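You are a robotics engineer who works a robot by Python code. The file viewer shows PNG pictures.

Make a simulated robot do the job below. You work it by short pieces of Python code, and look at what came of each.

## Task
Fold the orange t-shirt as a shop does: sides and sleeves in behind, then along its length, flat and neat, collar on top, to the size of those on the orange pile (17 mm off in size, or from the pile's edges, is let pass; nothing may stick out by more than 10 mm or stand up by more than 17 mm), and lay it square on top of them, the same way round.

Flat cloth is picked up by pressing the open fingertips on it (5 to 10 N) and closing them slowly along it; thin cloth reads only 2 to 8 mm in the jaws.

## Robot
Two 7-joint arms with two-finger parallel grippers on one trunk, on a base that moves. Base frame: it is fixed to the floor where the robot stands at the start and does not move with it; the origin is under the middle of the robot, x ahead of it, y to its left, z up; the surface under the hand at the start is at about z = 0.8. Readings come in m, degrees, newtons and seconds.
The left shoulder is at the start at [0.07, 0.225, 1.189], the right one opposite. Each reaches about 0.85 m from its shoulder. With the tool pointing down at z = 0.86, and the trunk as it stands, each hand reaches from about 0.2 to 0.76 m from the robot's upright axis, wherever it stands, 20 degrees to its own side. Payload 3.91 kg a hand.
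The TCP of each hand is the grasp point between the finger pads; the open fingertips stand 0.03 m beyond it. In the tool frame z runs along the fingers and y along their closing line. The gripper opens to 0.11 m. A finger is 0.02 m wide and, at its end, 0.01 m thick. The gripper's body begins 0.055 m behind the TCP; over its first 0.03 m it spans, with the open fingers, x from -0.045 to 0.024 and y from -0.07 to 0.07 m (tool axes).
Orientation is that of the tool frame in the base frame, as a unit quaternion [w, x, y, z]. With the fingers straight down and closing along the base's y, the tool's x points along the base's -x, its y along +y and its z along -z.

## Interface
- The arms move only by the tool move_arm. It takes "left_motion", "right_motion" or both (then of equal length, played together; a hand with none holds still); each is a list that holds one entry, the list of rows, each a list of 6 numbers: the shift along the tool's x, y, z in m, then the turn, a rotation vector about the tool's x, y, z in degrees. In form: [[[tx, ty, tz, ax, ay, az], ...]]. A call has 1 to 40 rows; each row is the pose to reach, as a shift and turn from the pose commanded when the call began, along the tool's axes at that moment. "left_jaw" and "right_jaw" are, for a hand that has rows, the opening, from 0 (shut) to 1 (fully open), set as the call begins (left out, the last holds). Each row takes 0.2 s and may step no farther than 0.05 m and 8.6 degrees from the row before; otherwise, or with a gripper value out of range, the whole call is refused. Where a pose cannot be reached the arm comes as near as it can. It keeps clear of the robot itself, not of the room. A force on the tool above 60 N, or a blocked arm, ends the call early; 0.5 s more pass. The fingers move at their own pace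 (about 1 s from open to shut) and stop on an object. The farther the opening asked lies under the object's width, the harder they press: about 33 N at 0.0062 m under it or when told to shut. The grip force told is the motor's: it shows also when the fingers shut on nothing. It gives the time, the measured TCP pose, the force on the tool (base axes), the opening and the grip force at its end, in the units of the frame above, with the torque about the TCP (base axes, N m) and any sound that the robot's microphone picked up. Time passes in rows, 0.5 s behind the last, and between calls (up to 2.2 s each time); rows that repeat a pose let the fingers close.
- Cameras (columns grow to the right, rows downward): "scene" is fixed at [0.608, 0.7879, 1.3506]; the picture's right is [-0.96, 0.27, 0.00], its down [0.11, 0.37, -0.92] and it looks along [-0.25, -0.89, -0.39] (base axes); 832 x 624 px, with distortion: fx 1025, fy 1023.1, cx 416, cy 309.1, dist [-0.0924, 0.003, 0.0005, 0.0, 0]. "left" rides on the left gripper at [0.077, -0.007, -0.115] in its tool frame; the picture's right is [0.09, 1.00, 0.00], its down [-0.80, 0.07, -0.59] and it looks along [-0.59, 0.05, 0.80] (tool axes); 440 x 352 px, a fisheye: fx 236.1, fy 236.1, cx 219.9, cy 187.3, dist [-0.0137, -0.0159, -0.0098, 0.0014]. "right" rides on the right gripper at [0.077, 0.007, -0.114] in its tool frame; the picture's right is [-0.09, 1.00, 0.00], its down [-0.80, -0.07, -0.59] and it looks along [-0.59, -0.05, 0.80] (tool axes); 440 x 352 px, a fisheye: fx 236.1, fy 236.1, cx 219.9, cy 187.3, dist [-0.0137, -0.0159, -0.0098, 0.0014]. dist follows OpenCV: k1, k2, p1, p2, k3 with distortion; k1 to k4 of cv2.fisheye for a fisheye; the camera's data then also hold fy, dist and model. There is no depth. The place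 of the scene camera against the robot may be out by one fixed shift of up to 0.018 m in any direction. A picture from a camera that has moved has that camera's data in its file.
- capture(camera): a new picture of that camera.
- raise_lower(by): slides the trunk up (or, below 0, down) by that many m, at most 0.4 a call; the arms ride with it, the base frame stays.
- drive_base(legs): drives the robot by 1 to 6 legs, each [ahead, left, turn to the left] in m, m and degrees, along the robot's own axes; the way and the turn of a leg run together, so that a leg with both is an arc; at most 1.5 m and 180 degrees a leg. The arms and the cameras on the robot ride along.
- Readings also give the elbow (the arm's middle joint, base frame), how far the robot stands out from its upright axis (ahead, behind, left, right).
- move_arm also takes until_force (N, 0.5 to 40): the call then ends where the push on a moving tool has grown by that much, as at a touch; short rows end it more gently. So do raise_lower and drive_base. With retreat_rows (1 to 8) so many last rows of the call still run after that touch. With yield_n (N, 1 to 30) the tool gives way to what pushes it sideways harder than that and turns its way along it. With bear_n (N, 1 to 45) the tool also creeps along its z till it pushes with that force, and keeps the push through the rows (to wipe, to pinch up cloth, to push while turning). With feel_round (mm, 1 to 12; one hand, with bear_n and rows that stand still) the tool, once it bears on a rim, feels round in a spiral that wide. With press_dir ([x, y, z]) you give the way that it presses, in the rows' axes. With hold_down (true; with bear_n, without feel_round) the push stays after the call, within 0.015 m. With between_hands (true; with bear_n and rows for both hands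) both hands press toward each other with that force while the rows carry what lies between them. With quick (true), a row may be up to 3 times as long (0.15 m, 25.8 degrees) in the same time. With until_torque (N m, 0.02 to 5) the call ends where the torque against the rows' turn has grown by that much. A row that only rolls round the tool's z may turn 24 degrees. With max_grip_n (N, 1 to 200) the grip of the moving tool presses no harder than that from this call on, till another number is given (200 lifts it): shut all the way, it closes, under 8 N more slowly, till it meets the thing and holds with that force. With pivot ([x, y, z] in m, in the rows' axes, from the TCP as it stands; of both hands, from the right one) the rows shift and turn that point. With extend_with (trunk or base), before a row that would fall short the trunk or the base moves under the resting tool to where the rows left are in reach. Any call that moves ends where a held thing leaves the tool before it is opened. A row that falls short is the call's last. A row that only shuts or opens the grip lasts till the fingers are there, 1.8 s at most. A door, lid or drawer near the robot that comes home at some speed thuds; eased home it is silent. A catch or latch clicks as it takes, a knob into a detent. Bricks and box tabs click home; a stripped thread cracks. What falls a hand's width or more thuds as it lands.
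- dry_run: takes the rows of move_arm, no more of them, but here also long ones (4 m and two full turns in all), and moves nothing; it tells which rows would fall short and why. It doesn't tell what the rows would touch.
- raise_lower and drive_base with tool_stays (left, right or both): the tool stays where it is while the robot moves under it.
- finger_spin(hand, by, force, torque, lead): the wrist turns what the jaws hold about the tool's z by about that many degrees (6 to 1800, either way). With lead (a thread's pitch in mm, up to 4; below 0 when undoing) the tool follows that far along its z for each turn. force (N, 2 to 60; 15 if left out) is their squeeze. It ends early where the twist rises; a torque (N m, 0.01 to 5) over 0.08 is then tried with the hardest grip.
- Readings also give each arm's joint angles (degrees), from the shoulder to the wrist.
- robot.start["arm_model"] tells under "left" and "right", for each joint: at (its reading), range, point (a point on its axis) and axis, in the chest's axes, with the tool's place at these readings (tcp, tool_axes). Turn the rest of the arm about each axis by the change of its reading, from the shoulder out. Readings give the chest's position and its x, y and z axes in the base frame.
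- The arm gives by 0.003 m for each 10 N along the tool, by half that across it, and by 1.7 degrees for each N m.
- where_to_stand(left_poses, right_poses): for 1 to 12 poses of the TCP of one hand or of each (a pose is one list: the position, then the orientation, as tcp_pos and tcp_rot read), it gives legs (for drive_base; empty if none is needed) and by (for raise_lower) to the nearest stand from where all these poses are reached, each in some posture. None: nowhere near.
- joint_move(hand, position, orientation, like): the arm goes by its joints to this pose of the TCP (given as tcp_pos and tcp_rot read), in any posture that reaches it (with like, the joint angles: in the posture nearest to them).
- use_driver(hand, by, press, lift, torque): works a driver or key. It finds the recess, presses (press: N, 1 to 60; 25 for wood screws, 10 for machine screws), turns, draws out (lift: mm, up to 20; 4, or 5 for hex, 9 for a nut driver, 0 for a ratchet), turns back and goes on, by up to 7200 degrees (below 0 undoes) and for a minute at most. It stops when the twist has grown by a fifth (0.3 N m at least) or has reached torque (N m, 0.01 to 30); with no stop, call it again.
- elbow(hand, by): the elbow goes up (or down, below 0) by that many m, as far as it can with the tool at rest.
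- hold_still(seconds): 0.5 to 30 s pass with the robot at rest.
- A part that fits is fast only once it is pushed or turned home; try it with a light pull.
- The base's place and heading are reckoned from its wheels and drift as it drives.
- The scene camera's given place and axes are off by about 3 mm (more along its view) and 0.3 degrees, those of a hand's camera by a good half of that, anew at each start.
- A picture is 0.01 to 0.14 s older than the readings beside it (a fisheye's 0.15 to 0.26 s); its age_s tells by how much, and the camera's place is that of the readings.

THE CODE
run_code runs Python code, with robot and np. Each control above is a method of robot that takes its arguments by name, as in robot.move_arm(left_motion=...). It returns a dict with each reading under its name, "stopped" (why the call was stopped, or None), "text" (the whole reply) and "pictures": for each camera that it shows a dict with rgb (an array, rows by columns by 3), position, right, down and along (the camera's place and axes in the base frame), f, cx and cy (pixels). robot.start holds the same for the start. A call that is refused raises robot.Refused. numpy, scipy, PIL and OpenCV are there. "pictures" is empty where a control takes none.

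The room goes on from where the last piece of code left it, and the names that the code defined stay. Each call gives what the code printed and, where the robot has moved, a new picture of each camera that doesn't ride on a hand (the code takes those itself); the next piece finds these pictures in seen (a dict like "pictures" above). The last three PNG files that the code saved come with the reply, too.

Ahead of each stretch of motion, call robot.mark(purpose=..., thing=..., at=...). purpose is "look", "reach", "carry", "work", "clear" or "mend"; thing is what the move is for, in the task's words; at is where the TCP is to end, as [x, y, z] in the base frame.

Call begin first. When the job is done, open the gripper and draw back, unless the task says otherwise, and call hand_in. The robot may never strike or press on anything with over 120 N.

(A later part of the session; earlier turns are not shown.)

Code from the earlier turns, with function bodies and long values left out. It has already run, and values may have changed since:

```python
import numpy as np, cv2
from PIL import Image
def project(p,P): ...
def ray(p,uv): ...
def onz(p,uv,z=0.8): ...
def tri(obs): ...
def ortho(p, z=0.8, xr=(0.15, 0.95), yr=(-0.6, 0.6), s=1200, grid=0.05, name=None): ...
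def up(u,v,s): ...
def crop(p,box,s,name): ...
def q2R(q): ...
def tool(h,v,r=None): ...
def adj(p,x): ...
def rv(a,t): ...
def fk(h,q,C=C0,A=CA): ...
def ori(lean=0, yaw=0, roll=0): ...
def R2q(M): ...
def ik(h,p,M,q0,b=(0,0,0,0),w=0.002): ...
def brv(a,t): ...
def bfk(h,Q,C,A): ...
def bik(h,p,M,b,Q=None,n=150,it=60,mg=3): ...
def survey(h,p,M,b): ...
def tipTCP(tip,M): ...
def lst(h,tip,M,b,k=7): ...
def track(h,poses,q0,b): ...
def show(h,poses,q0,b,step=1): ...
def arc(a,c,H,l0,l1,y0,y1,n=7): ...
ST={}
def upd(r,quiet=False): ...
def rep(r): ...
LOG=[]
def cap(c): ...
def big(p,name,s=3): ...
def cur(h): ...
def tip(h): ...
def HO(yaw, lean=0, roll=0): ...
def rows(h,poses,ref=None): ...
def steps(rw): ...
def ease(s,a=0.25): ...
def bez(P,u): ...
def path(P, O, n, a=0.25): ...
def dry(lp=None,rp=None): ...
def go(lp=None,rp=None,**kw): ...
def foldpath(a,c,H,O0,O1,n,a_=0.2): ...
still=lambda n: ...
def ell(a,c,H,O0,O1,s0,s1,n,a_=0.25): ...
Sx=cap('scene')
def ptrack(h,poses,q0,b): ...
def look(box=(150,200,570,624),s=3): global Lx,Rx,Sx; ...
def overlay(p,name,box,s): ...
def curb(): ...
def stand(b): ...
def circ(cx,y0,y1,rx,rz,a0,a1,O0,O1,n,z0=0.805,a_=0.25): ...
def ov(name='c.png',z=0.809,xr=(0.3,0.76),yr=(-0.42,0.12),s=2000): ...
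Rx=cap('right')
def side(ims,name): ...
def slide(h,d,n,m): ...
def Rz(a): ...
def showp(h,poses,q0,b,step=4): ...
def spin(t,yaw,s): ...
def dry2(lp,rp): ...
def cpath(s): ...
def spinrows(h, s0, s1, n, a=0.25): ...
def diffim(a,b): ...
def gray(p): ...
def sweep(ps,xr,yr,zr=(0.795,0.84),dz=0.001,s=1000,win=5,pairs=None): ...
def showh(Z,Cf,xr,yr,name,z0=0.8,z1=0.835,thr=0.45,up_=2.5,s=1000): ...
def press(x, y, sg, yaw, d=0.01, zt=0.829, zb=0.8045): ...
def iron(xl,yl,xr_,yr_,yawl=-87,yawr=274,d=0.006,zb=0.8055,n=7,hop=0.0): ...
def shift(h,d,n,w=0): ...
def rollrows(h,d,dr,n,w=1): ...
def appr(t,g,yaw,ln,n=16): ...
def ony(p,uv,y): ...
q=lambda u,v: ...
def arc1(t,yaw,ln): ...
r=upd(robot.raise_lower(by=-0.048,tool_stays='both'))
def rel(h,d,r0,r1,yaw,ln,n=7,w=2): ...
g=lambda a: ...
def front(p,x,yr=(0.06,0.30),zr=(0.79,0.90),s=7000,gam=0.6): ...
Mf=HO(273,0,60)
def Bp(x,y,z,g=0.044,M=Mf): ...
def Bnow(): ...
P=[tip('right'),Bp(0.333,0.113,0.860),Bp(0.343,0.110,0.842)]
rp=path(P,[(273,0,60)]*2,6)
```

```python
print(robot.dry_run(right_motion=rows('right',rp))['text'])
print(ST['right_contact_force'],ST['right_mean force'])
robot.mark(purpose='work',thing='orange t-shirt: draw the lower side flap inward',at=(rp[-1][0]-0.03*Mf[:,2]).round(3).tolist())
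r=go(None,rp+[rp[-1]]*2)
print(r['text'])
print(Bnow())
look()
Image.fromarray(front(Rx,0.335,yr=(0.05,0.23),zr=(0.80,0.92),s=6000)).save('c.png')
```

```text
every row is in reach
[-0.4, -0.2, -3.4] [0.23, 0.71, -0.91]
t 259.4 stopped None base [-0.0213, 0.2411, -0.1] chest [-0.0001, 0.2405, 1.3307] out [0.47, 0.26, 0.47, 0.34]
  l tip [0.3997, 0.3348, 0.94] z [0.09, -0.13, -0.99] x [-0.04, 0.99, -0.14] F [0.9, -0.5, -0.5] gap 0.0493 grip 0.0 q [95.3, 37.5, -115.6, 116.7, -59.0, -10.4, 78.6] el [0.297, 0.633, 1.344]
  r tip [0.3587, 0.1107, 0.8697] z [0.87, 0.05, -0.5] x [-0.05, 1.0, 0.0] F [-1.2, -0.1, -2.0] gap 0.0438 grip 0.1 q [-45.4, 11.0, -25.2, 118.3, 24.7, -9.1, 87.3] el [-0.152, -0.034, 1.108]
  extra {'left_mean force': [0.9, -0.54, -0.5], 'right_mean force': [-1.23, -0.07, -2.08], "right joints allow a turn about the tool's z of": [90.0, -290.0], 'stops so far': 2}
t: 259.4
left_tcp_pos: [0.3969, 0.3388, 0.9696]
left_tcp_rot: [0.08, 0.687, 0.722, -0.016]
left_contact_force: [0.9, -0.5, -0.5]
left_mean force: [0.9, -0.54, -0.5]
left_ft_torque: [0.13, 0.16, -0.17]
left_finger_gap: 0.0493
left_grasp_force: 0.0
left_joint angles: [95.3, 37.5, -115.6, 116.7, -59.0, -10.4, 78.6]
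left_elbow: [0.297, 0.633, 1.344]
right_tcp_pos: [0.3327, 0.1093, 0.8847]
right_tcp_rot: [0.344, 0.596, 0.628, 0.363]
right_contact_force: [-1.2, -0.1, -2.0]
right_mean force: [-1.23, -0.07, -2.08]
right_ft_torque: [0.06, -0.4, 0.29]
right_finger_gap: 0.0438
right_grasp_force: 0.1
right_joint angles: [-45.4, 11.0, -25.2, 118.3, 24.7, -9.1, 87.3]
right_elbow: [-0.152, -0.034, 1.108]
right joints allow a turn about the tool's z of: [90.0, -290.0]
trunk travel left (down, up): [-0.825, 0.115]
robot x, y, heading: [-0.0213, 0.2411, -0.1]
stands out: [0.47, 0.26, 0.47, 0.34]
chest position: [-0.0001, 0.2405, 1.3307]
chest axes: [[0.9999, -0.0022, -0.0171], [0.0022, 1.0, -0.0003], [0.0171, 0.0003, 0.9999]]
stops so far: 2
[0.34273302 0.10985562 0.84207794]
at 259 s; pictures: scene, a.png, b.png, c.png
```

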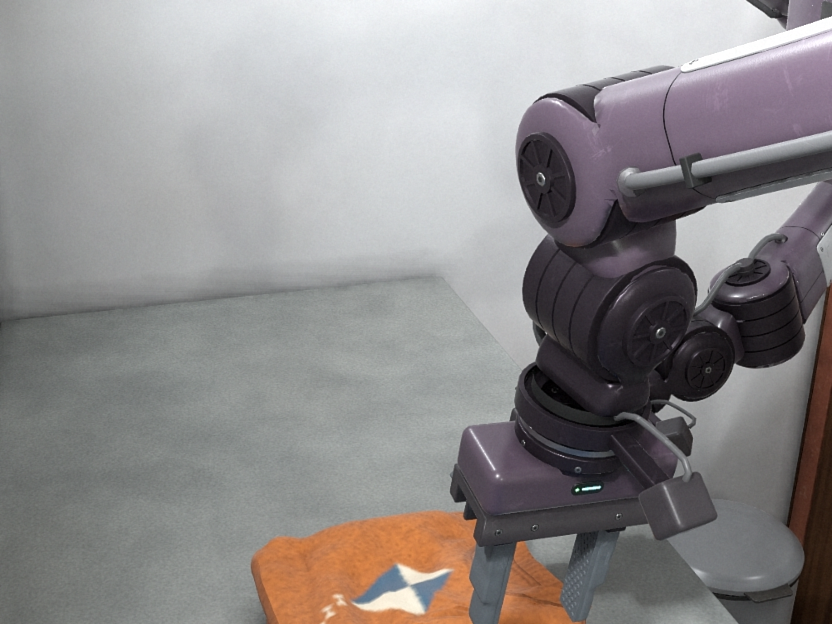

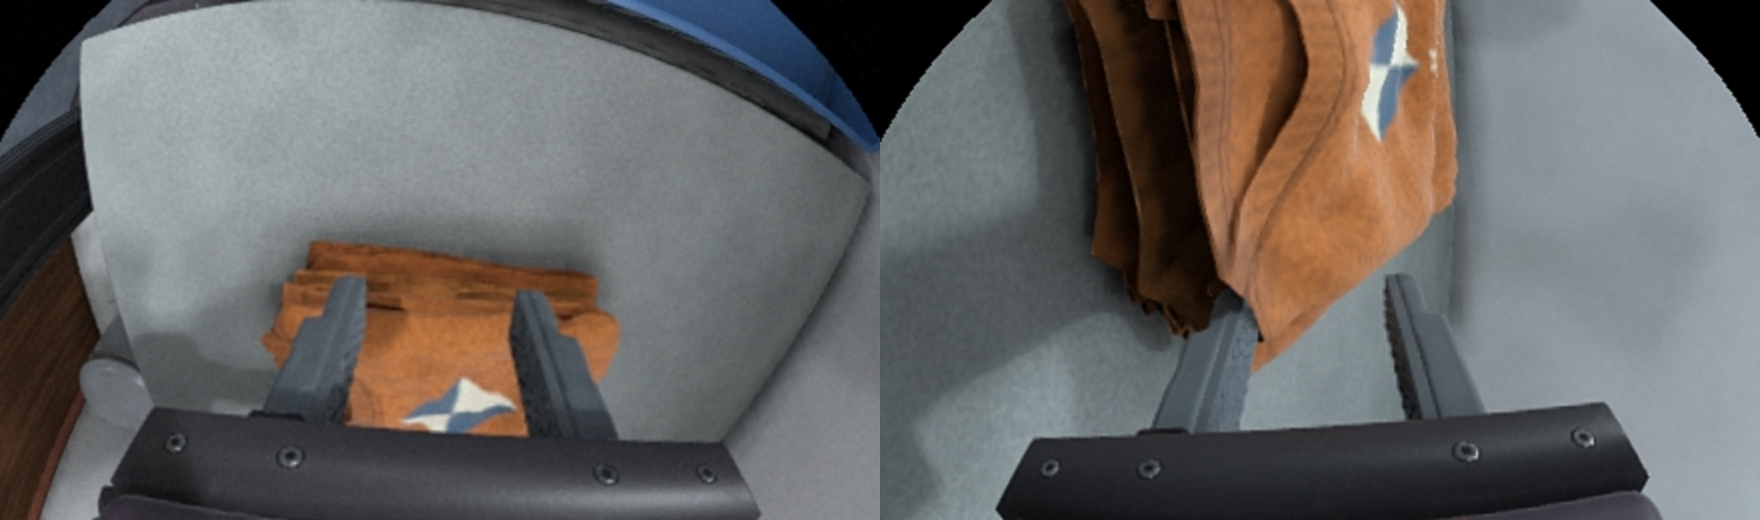

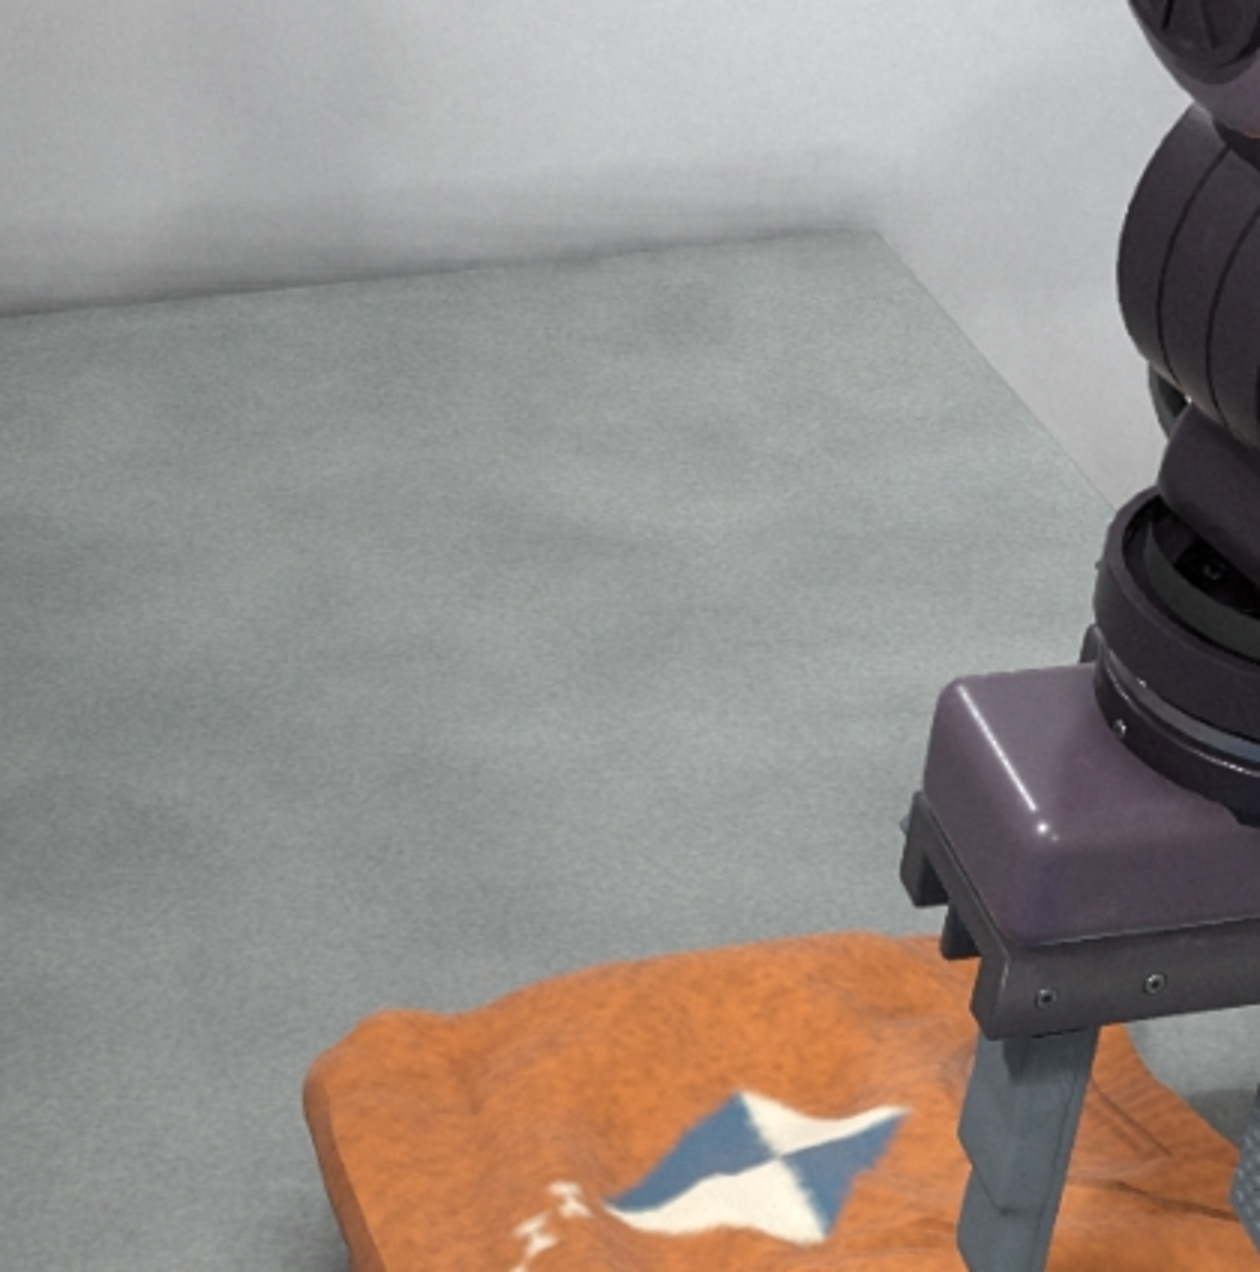

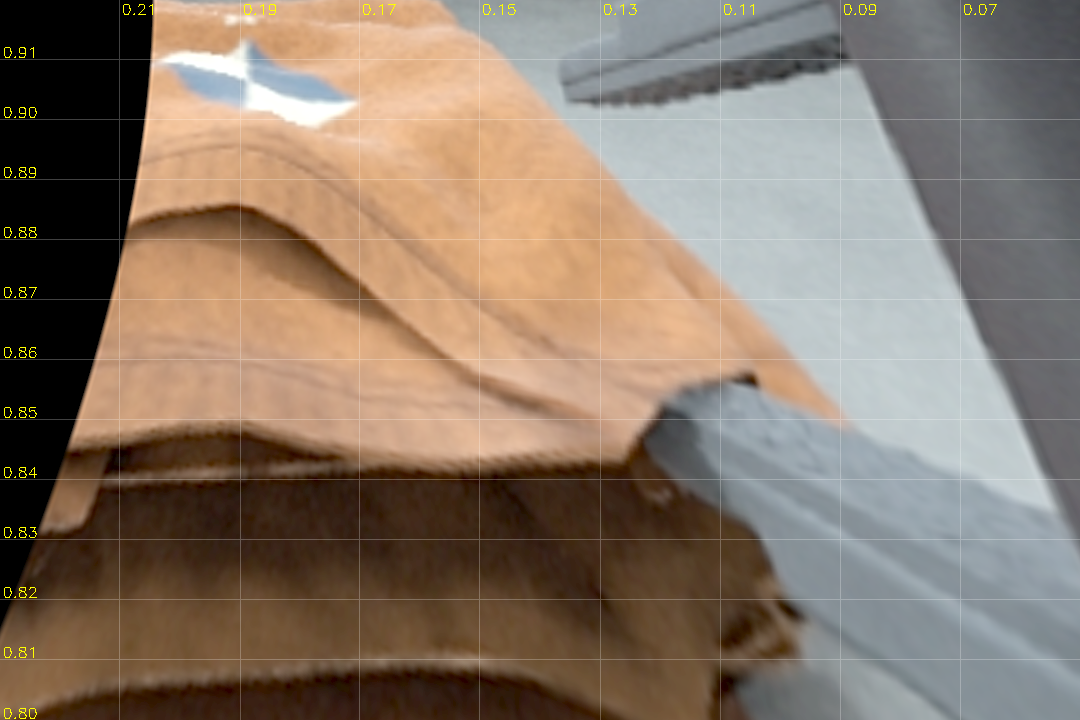

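```python
rp=path([tip('right'),Bp(0.343,0.110,0.836),Bp(0.343,0.112,0.836),Bp(0.342,0.128,0.837)],[(273,0,60)]*2,8)
robot.mark(purpose='work',thing='orange t-shirt: draw the lower side flap inward',at=(rp[-1][0]-0.03*Mf[:,2]).round(3).tolist())
r=go(None,rp+[rp[-1]]*2)
print(Bnow())
look()
Image.fromarray(front(Rx,0.335,yr=(0.05,0.23),zr=(0.80,0.92),s=6000)).save('c.png')
```

```text
t 261.5 stopped None base [-0.0213, 0.2411, -0.1] chest [-0.0001, 0.2405, 1.3307] out [0.47, 0.26, 0.47, 0.33]
  l tip [0.3998, 0.3348, 0.94] z [0.09, -0.13, -0.99] x [-0.04, 0.99, -0.14] F [0.8, -0.6, -0.5] gap 0.0493 grip 0.0 q [95.3, 37.5, -115.6, 116.7, -59.0, -10.4, 78.6] el [0.297, 0.633, 1.344]
  r tip [0.3578, 0.1288, 0.8639] z [0.87, 0.05, -0.5] x [-0.05, 1.0, 0.0] F [0.1, -1.1, -0.9] gap 0.0438 grip 0.2 q [-44.3, 8.7, -27.4, 116.1, 26.2, -8.0, 85.1] el [-0.149, -0.021, 1.103]
  extra {'left_mean force': [0.84, -0.57, -0.51], 'right_mean force': [-0.16, -1.11, -0.91], "right joints allow a turn about the tool's z of": [80.0, -280.0], 'stops so far': 2}
[0.34183302 0.12795562 0.83627794]
at 262 s; pictures: scene, a.png, b.png, c.png
```

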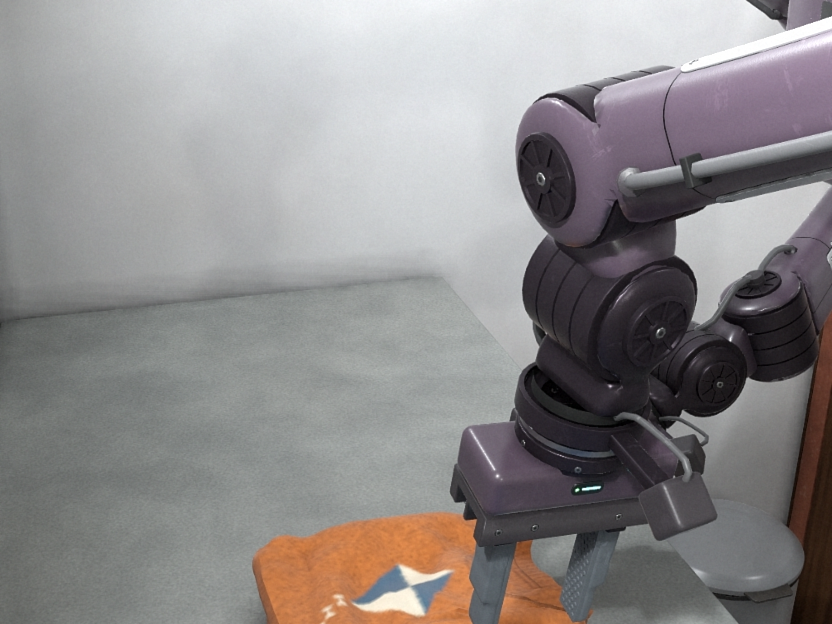

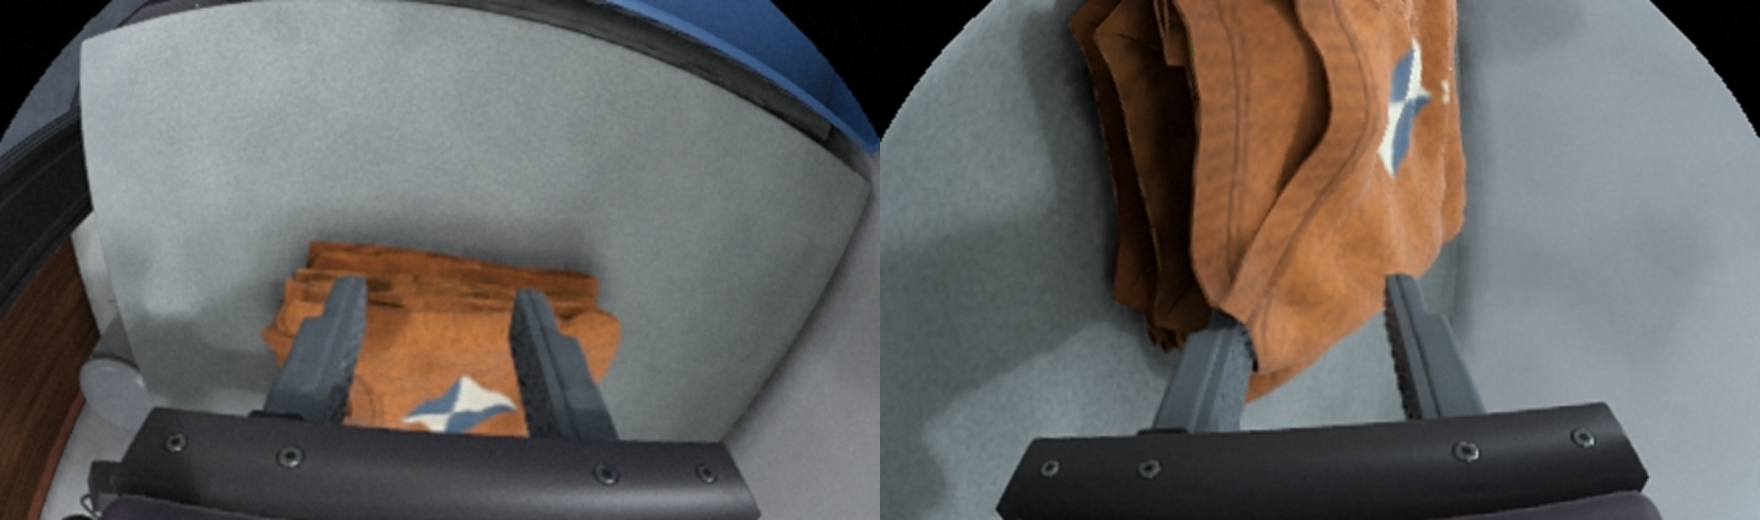

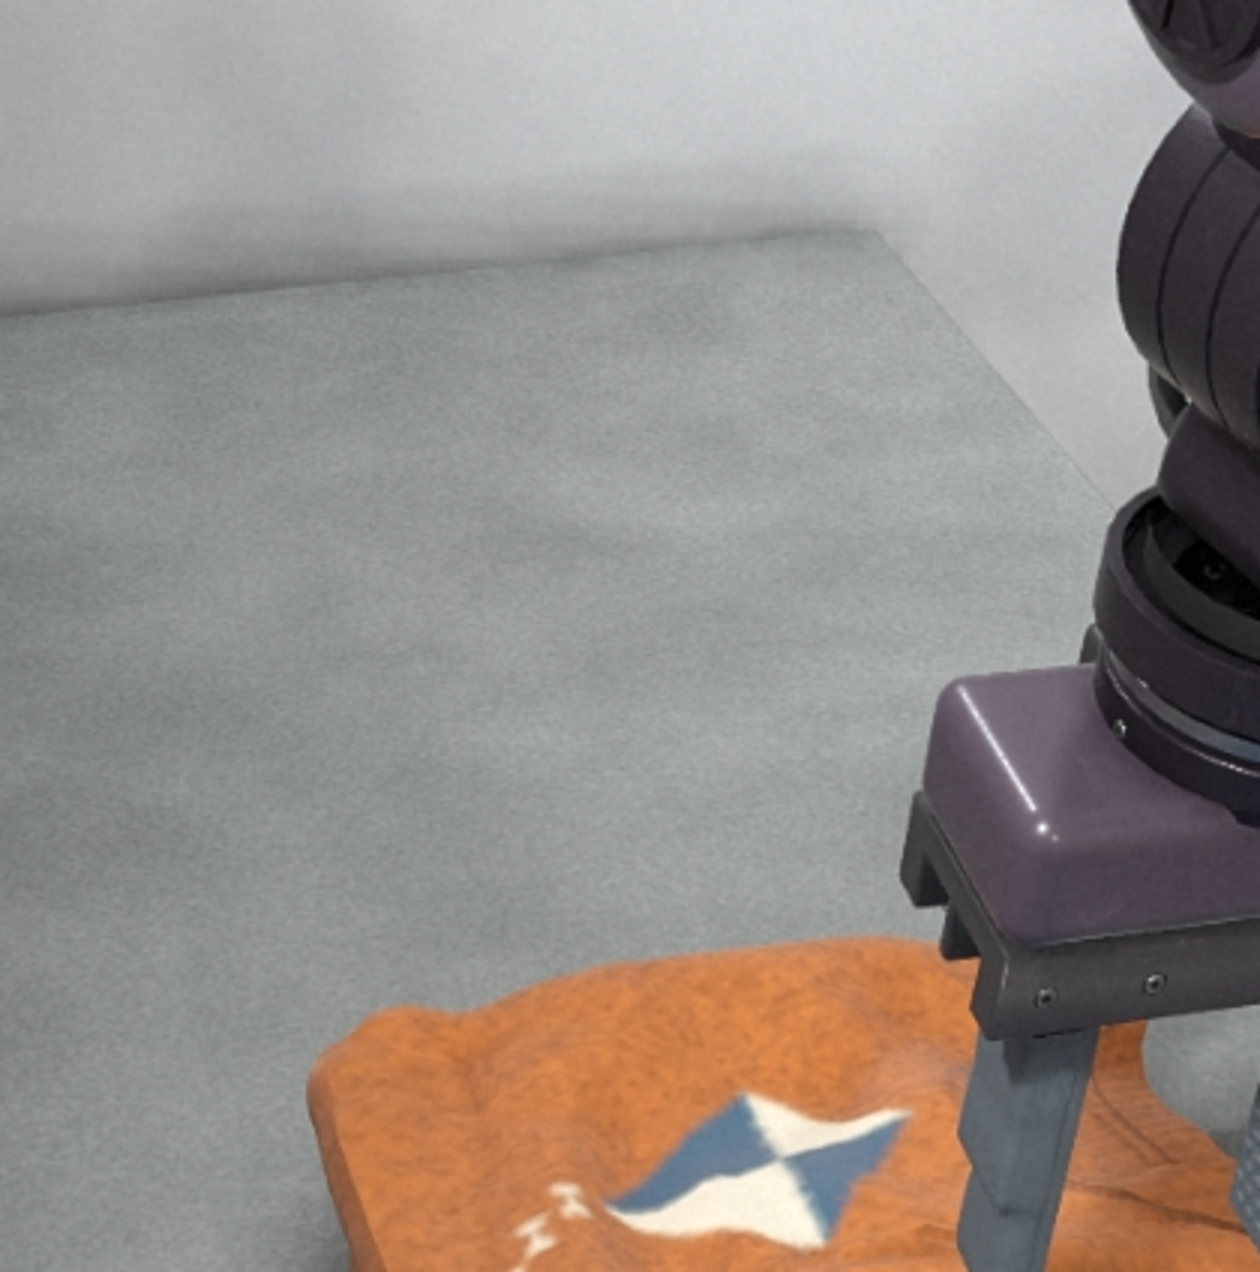

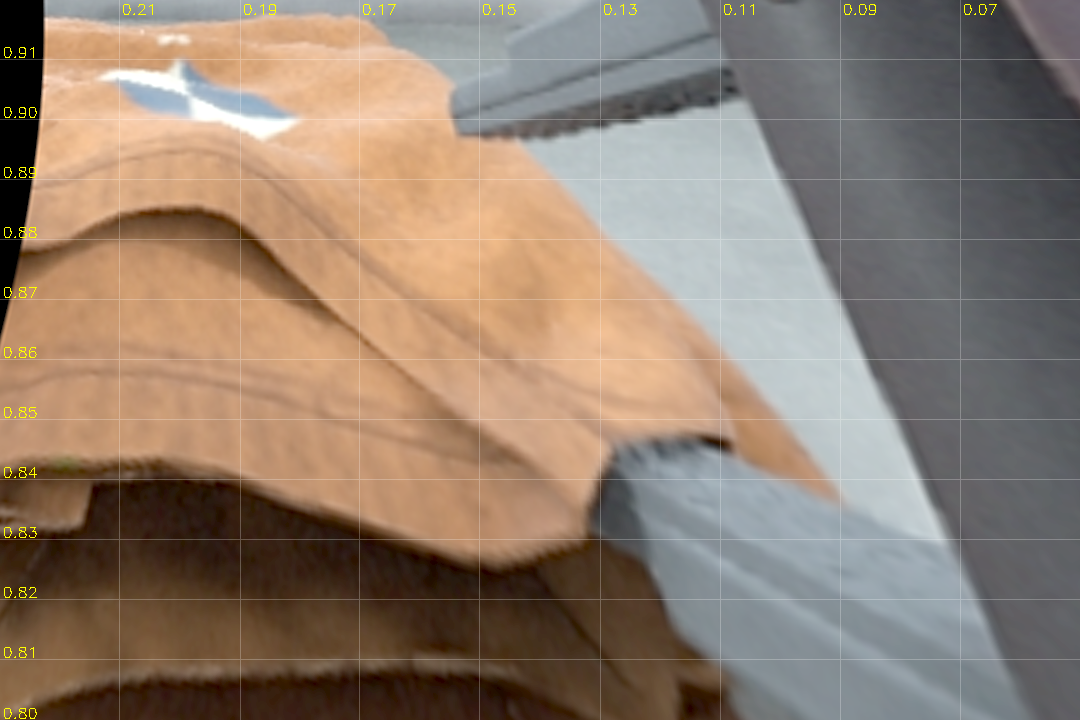

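```python
RR=[l for l in LOG if l[0]=='right'][-8:]
ims=[ortho(p,z=0.85,xr=(0.30,0.48),yr=(0.05,0.20),s=4000,grid=0.02) for c,t,p in (RR[-2],RR[-1])]
Image.fromarray(np.hstack(ims)).save('a.png')
Image.fromarray(np.hstack([cv2.resize(((p['rgb'][110:220,110:260]/255.)**0.6*255).astype(np.uint8),None,fx=6,fy=6,interpolation=cv2.INTER_CUBIC) for c,t,p in (RR[-2],RR[-1])])).save('b.png')
```

```text
at 262 s; pictures: a.png, b.png
```

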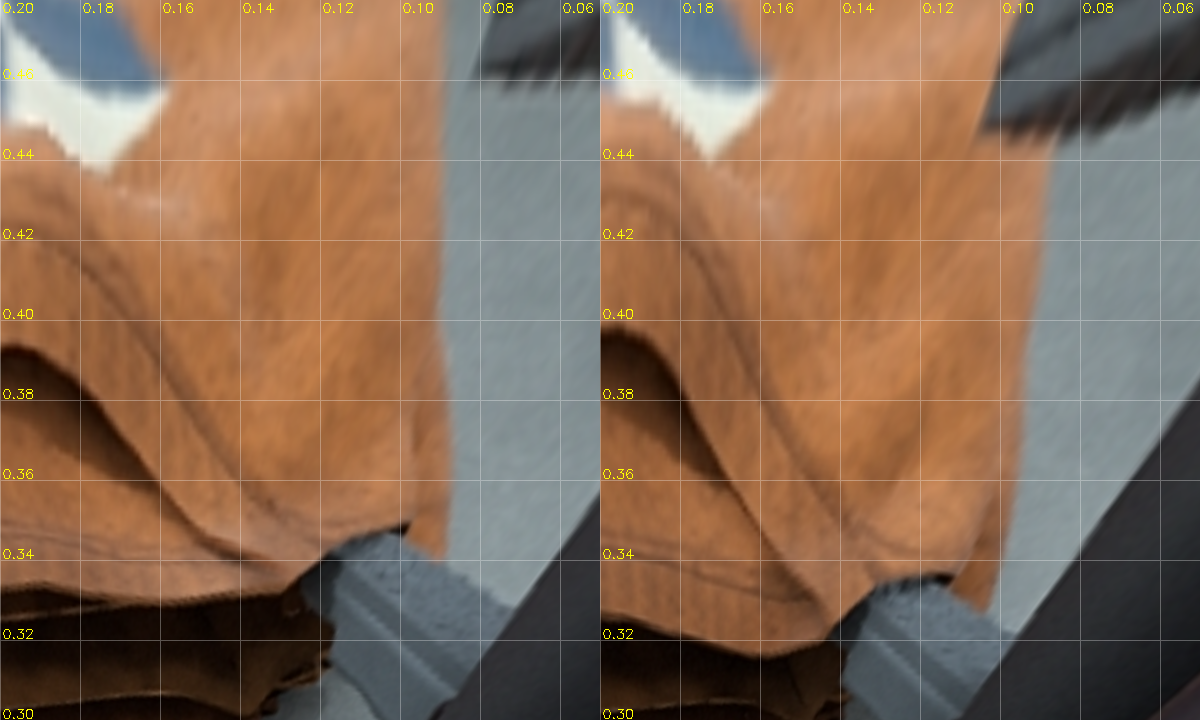

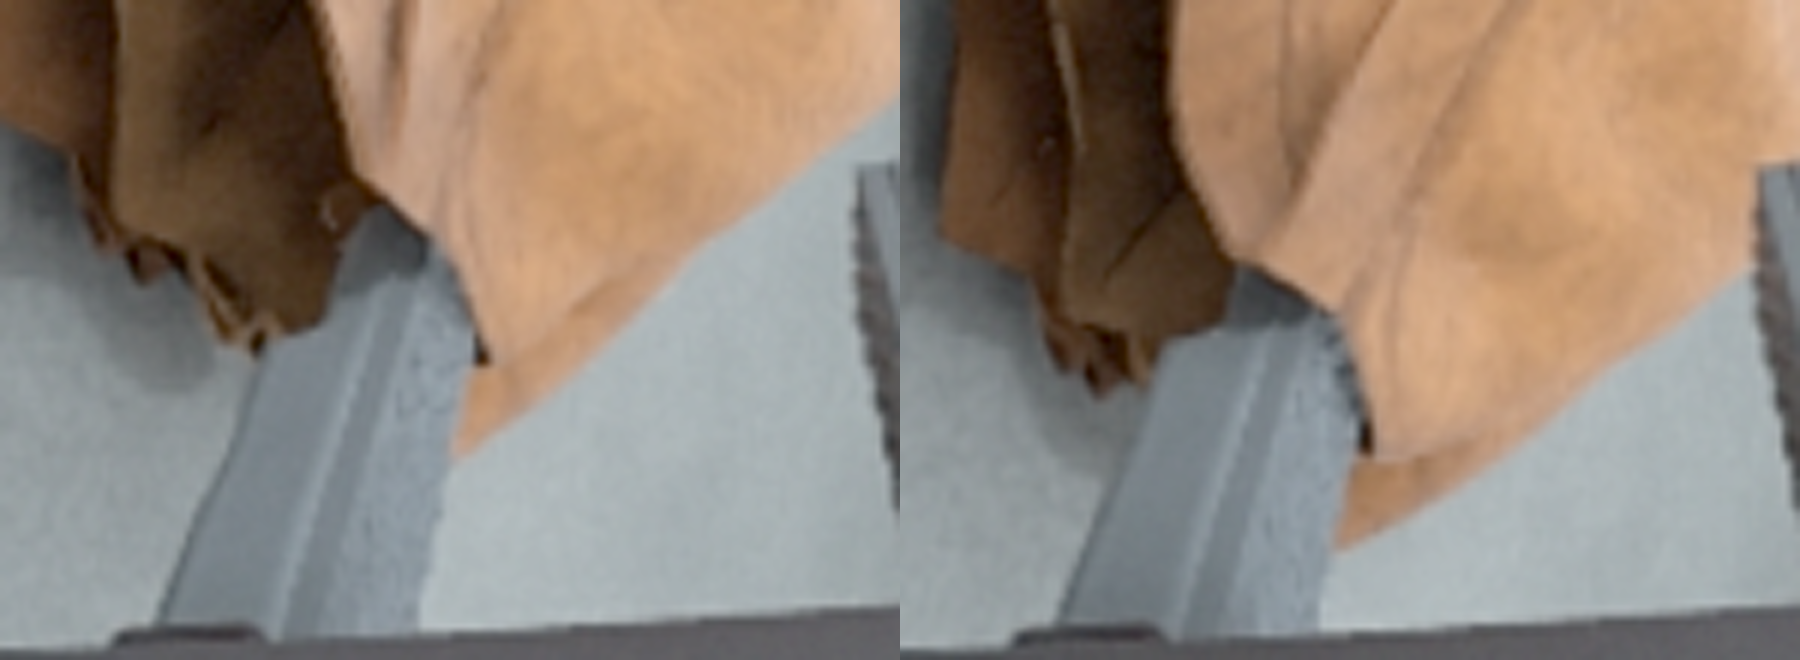

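```python
rp=path([tip('right'),Bp(0.3405,0.147,0.837)],[(273,0,60)]*2,7)
robot.mark(purpose='work',thing='orange t-shirt: draw the lower side flap inward',at=(rp[-1][0]-0.03*Mf[:,2]).round(3).tolist())
r=go(None,rp)
print(Bnow())
Rp=Rx
look()
ims=[ortho(p,z=0.85,xr=(0.30,0.48),yr=(0.05,0.20),s=4000,grid=0.02) for p in (Rp,Rx)]
Image.fromarray(np.hstack(ims)).save('b.png')
Image.fromarray(front(Rx,0.335,yr=(0.07,0.25),zr=(0.80,0.92),s=6000)).save('c.png')
```

```text
t 263.4 stopped None base [-0.0213, 0.2411, -0.1] chest [-0.0001, 0.2406, 1.3307] out [0.47, 0.26, 0.47, 0.32]
  l tip [0.3998, 0.3349, 0.94] z [0.09, -0.13, -0.99] x [-0.04, 0.99, -0.14] F [0.8, -0.6, -0.6] gap 0.0493 grip 0.1 q [95.3, 37.5, -115.6, 116.7, -59.0, -10.4, 78.6] el [0.297, 0.633, 1.344]
  r tip [0.3567, 0.1481, 0.8646] z [0.87, 0.05, -0.5] x [-0.05, 1.0, 0.0] F [2.8, -2.4, -0.6] gap 0.0438 grip 0.0 q [-43.7, 6.3, -29.8, 115.0, 27.8, -7.3, 82.5] el [-0.148, -0.008, 1.101]
  extra {"right joints allow a turn about the tool's z of": [70.0, -280.0], 'stops so far': 2}
[0.34073302 0.14725562 0.83697794]
at 263 s; pictures: scene, a.png, b.png, c.png
```

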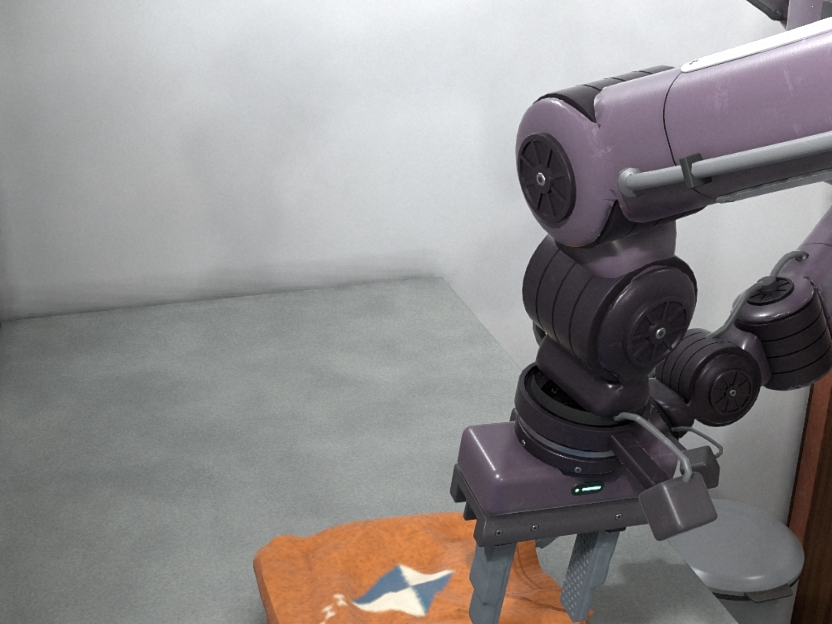

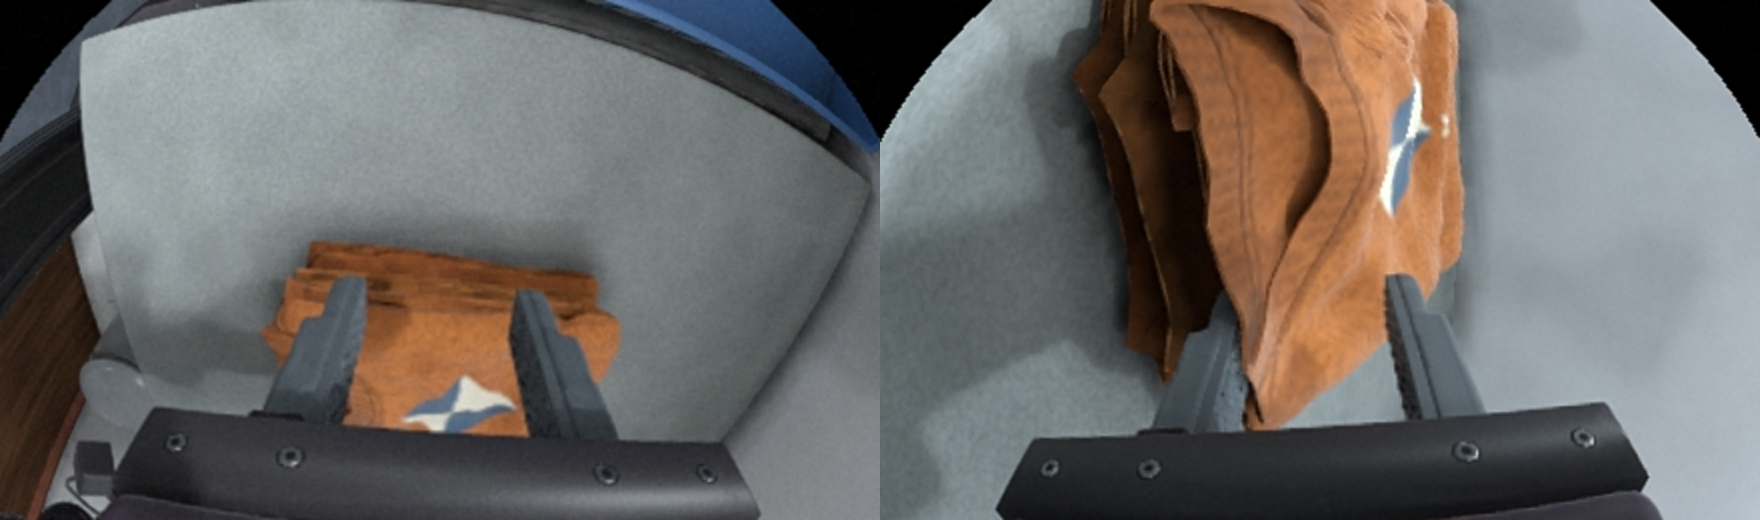

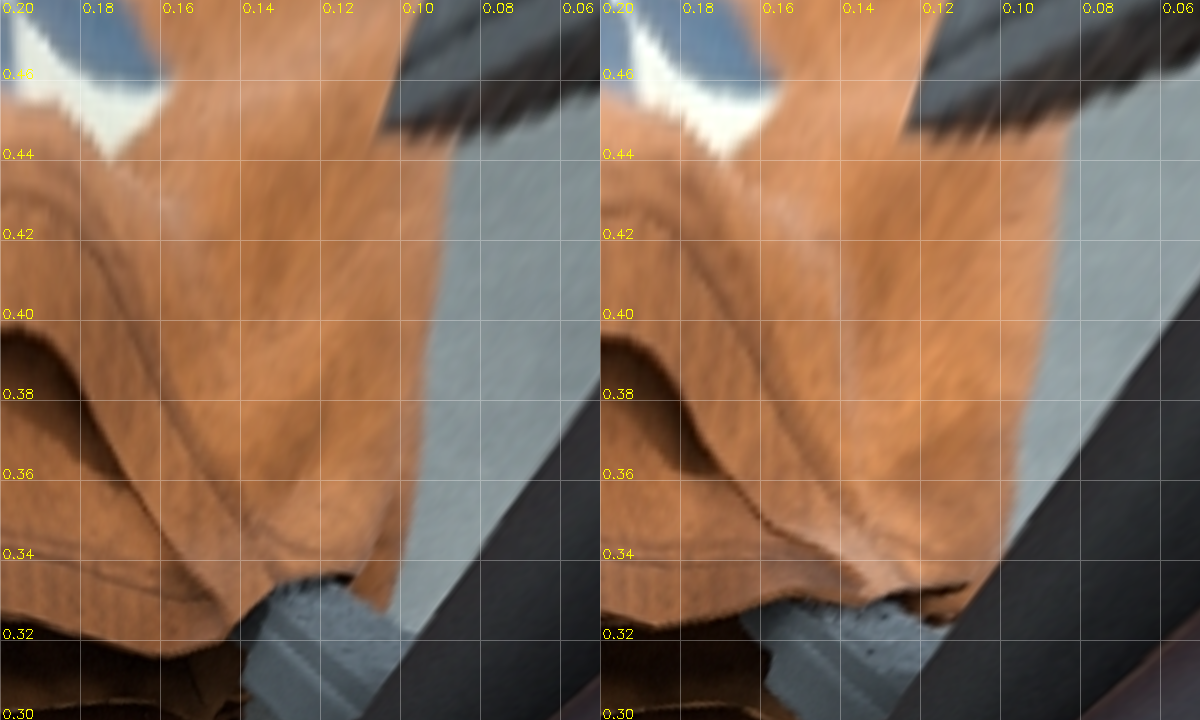

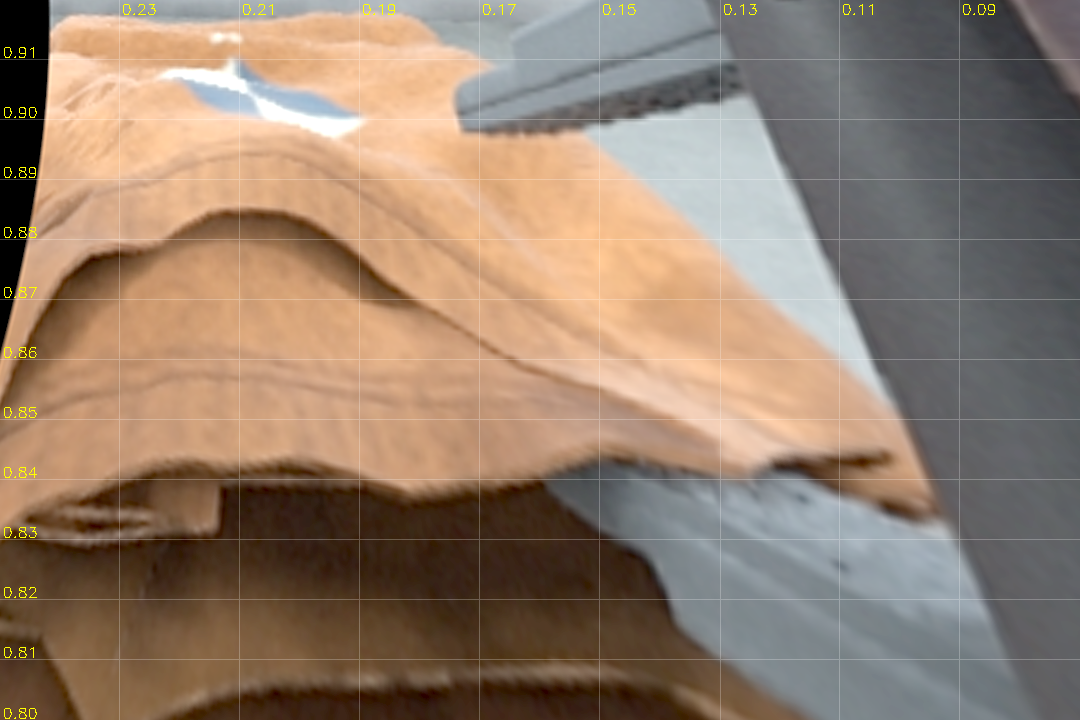

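```python
Image.fromarray(np.hstack([cv2.resize(((p['rgb'][120:230,120:240]/255.)**0.6*255).astype(np.uint8),None,fx=7,fy=7,interpolation=cv2.INTER_CUBIC) for p in (Rp,Rx)])).save('b.png')
ims=[ortho(p,z=0.855,xr=(0.30,0.56),yr=(0.05,0.30),s=3000,grid=0.02) for p in (Rx,Sx)]
Image.fromarray(np.hstack(ims)).save('a.png')
```

```text
at 263 s; pictures: b.png, a.png
```

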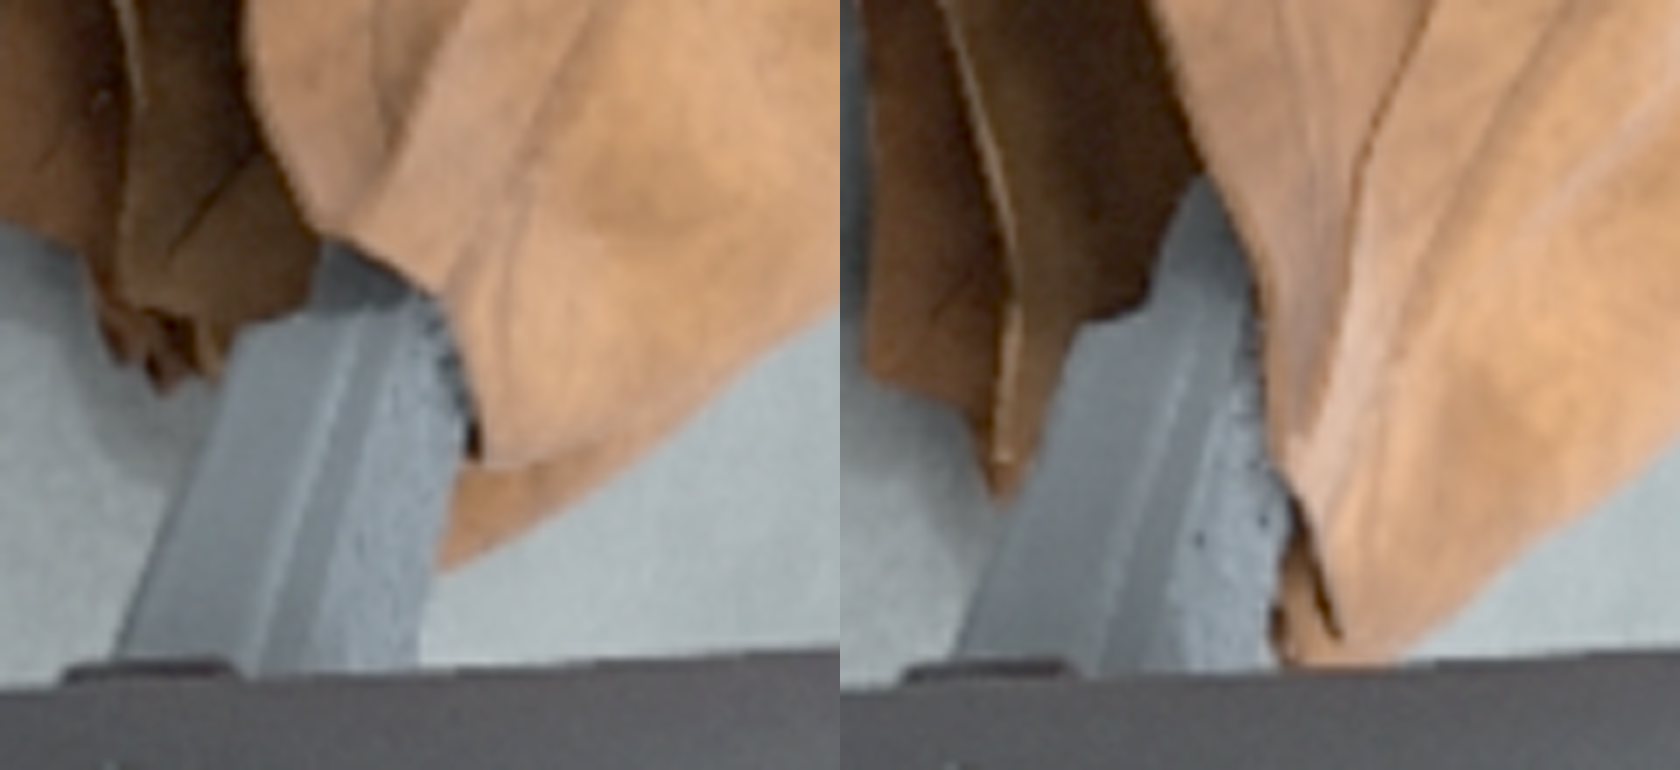

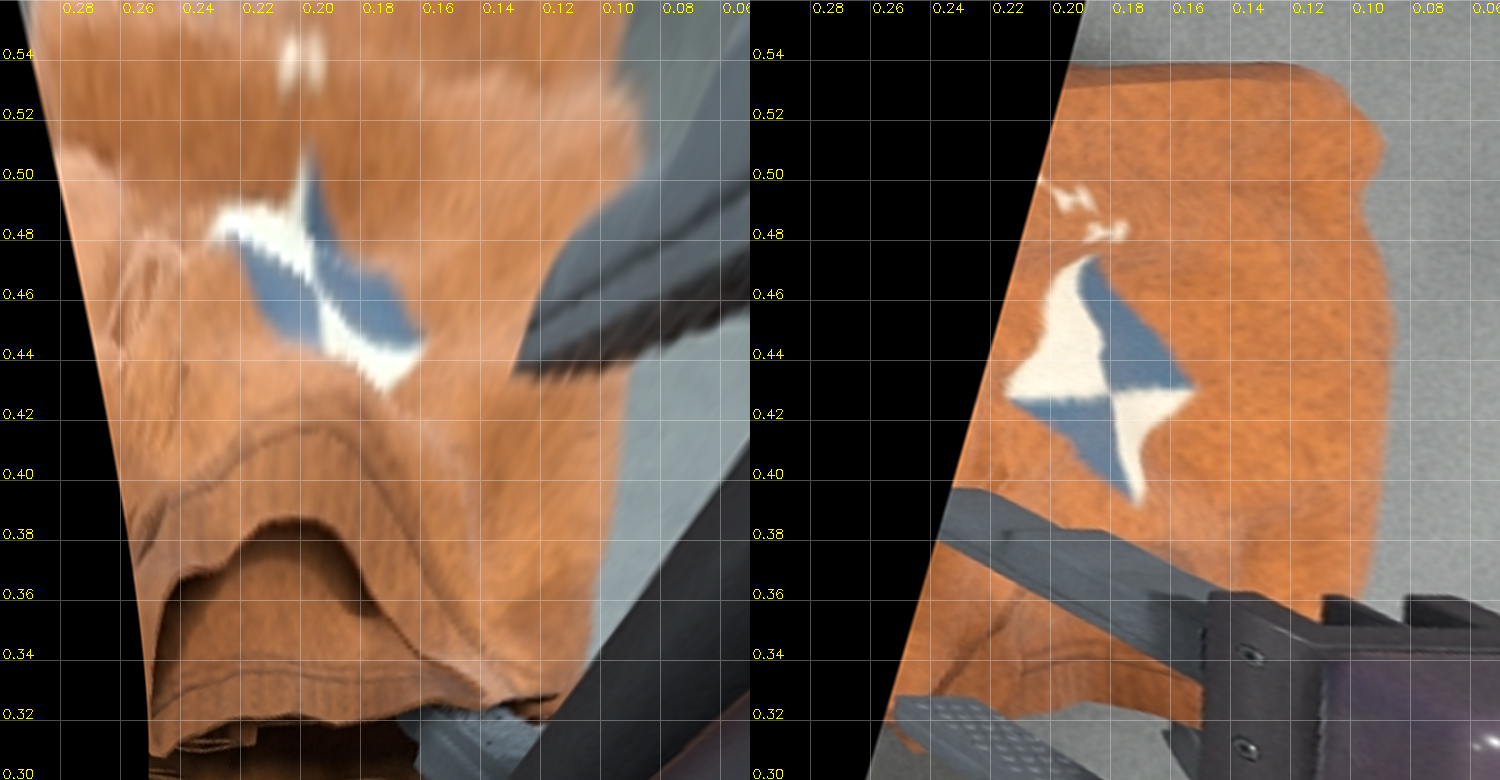

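```python
p1=path([tip('right'),Bp(0.3405,0.147,0.848),Bp(0.336,0.147,0.848),Bp(0.295,0.145,0.847)],[(273,0,60)]*2,9)
p2=path([p1[-1][0],Bp(0.28,0.143,0.848),Bp(0.28,0.06,0.855),Bp(0.305,0.028,0.855)],[(273,0,60)]*2,8)
print(robot.dry_run(right_motion=rows('right',p1+p2))['text'])
robot.mark(purpose='clear',thing='orange t-shirt',at=(p2[-1][0]-0.03*Mf[:,2]).round(3).tolist())
r=go(None,p1+p2)
print(Bnow())
look()
print(Rx['position'])
Image.fromarray(ortho(Rx,z=0.85,xr=(0.28,0.56),yr=(0.04,0.30),s=3500,grid=0.02)).save('b.png')
Image.fromarray(front(Rx,0.335,yr=(0.05,0.23),zr=(0.80,0.92),s=6000)).save('c.png')
```

```text
every row is in reach
t 267.1 stopped None base [-0.0213, 0.2411, -0.1] chest [-0.0002, 0.2398, 1.3313] out [0.47, 0.26, 0.47, 0.41]
  l tip [0.3997, 0.3347, 0.9401] z [0.09, -0.13, -0.99] x [-0.04, 0.99, -0.14] F [1.7, -0.4, -0.1] gap 0.0493 grip 0.0 q [95.3, 37.6, -115.7, 116.6, -58.9, -10.5, 78.5] el [0.296, 0.633, 1.344]
  r tip [0.321, 0.0283, 0.884] z [0.87, 0.05, -0.5] x [-0.05, 1.0, 0.0] F [4.0, 0.8, -0.9] gap 0.0438 grip 0.1 q [-57.3, 24.1, -14.5, 125.2, 21.5, -5.8, 100.5] el [-0.175, -0.102, 1.164]
  extra {"right joints allow a turn about the tool's z of": [90.0, -290.0], 'stops so far': 2}
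[0.30503302 0.02745562 0.85637794]
[0.1956 0.099  0.9624]
at 267 s; pictures: scene, a.png, b.png, c.png
```

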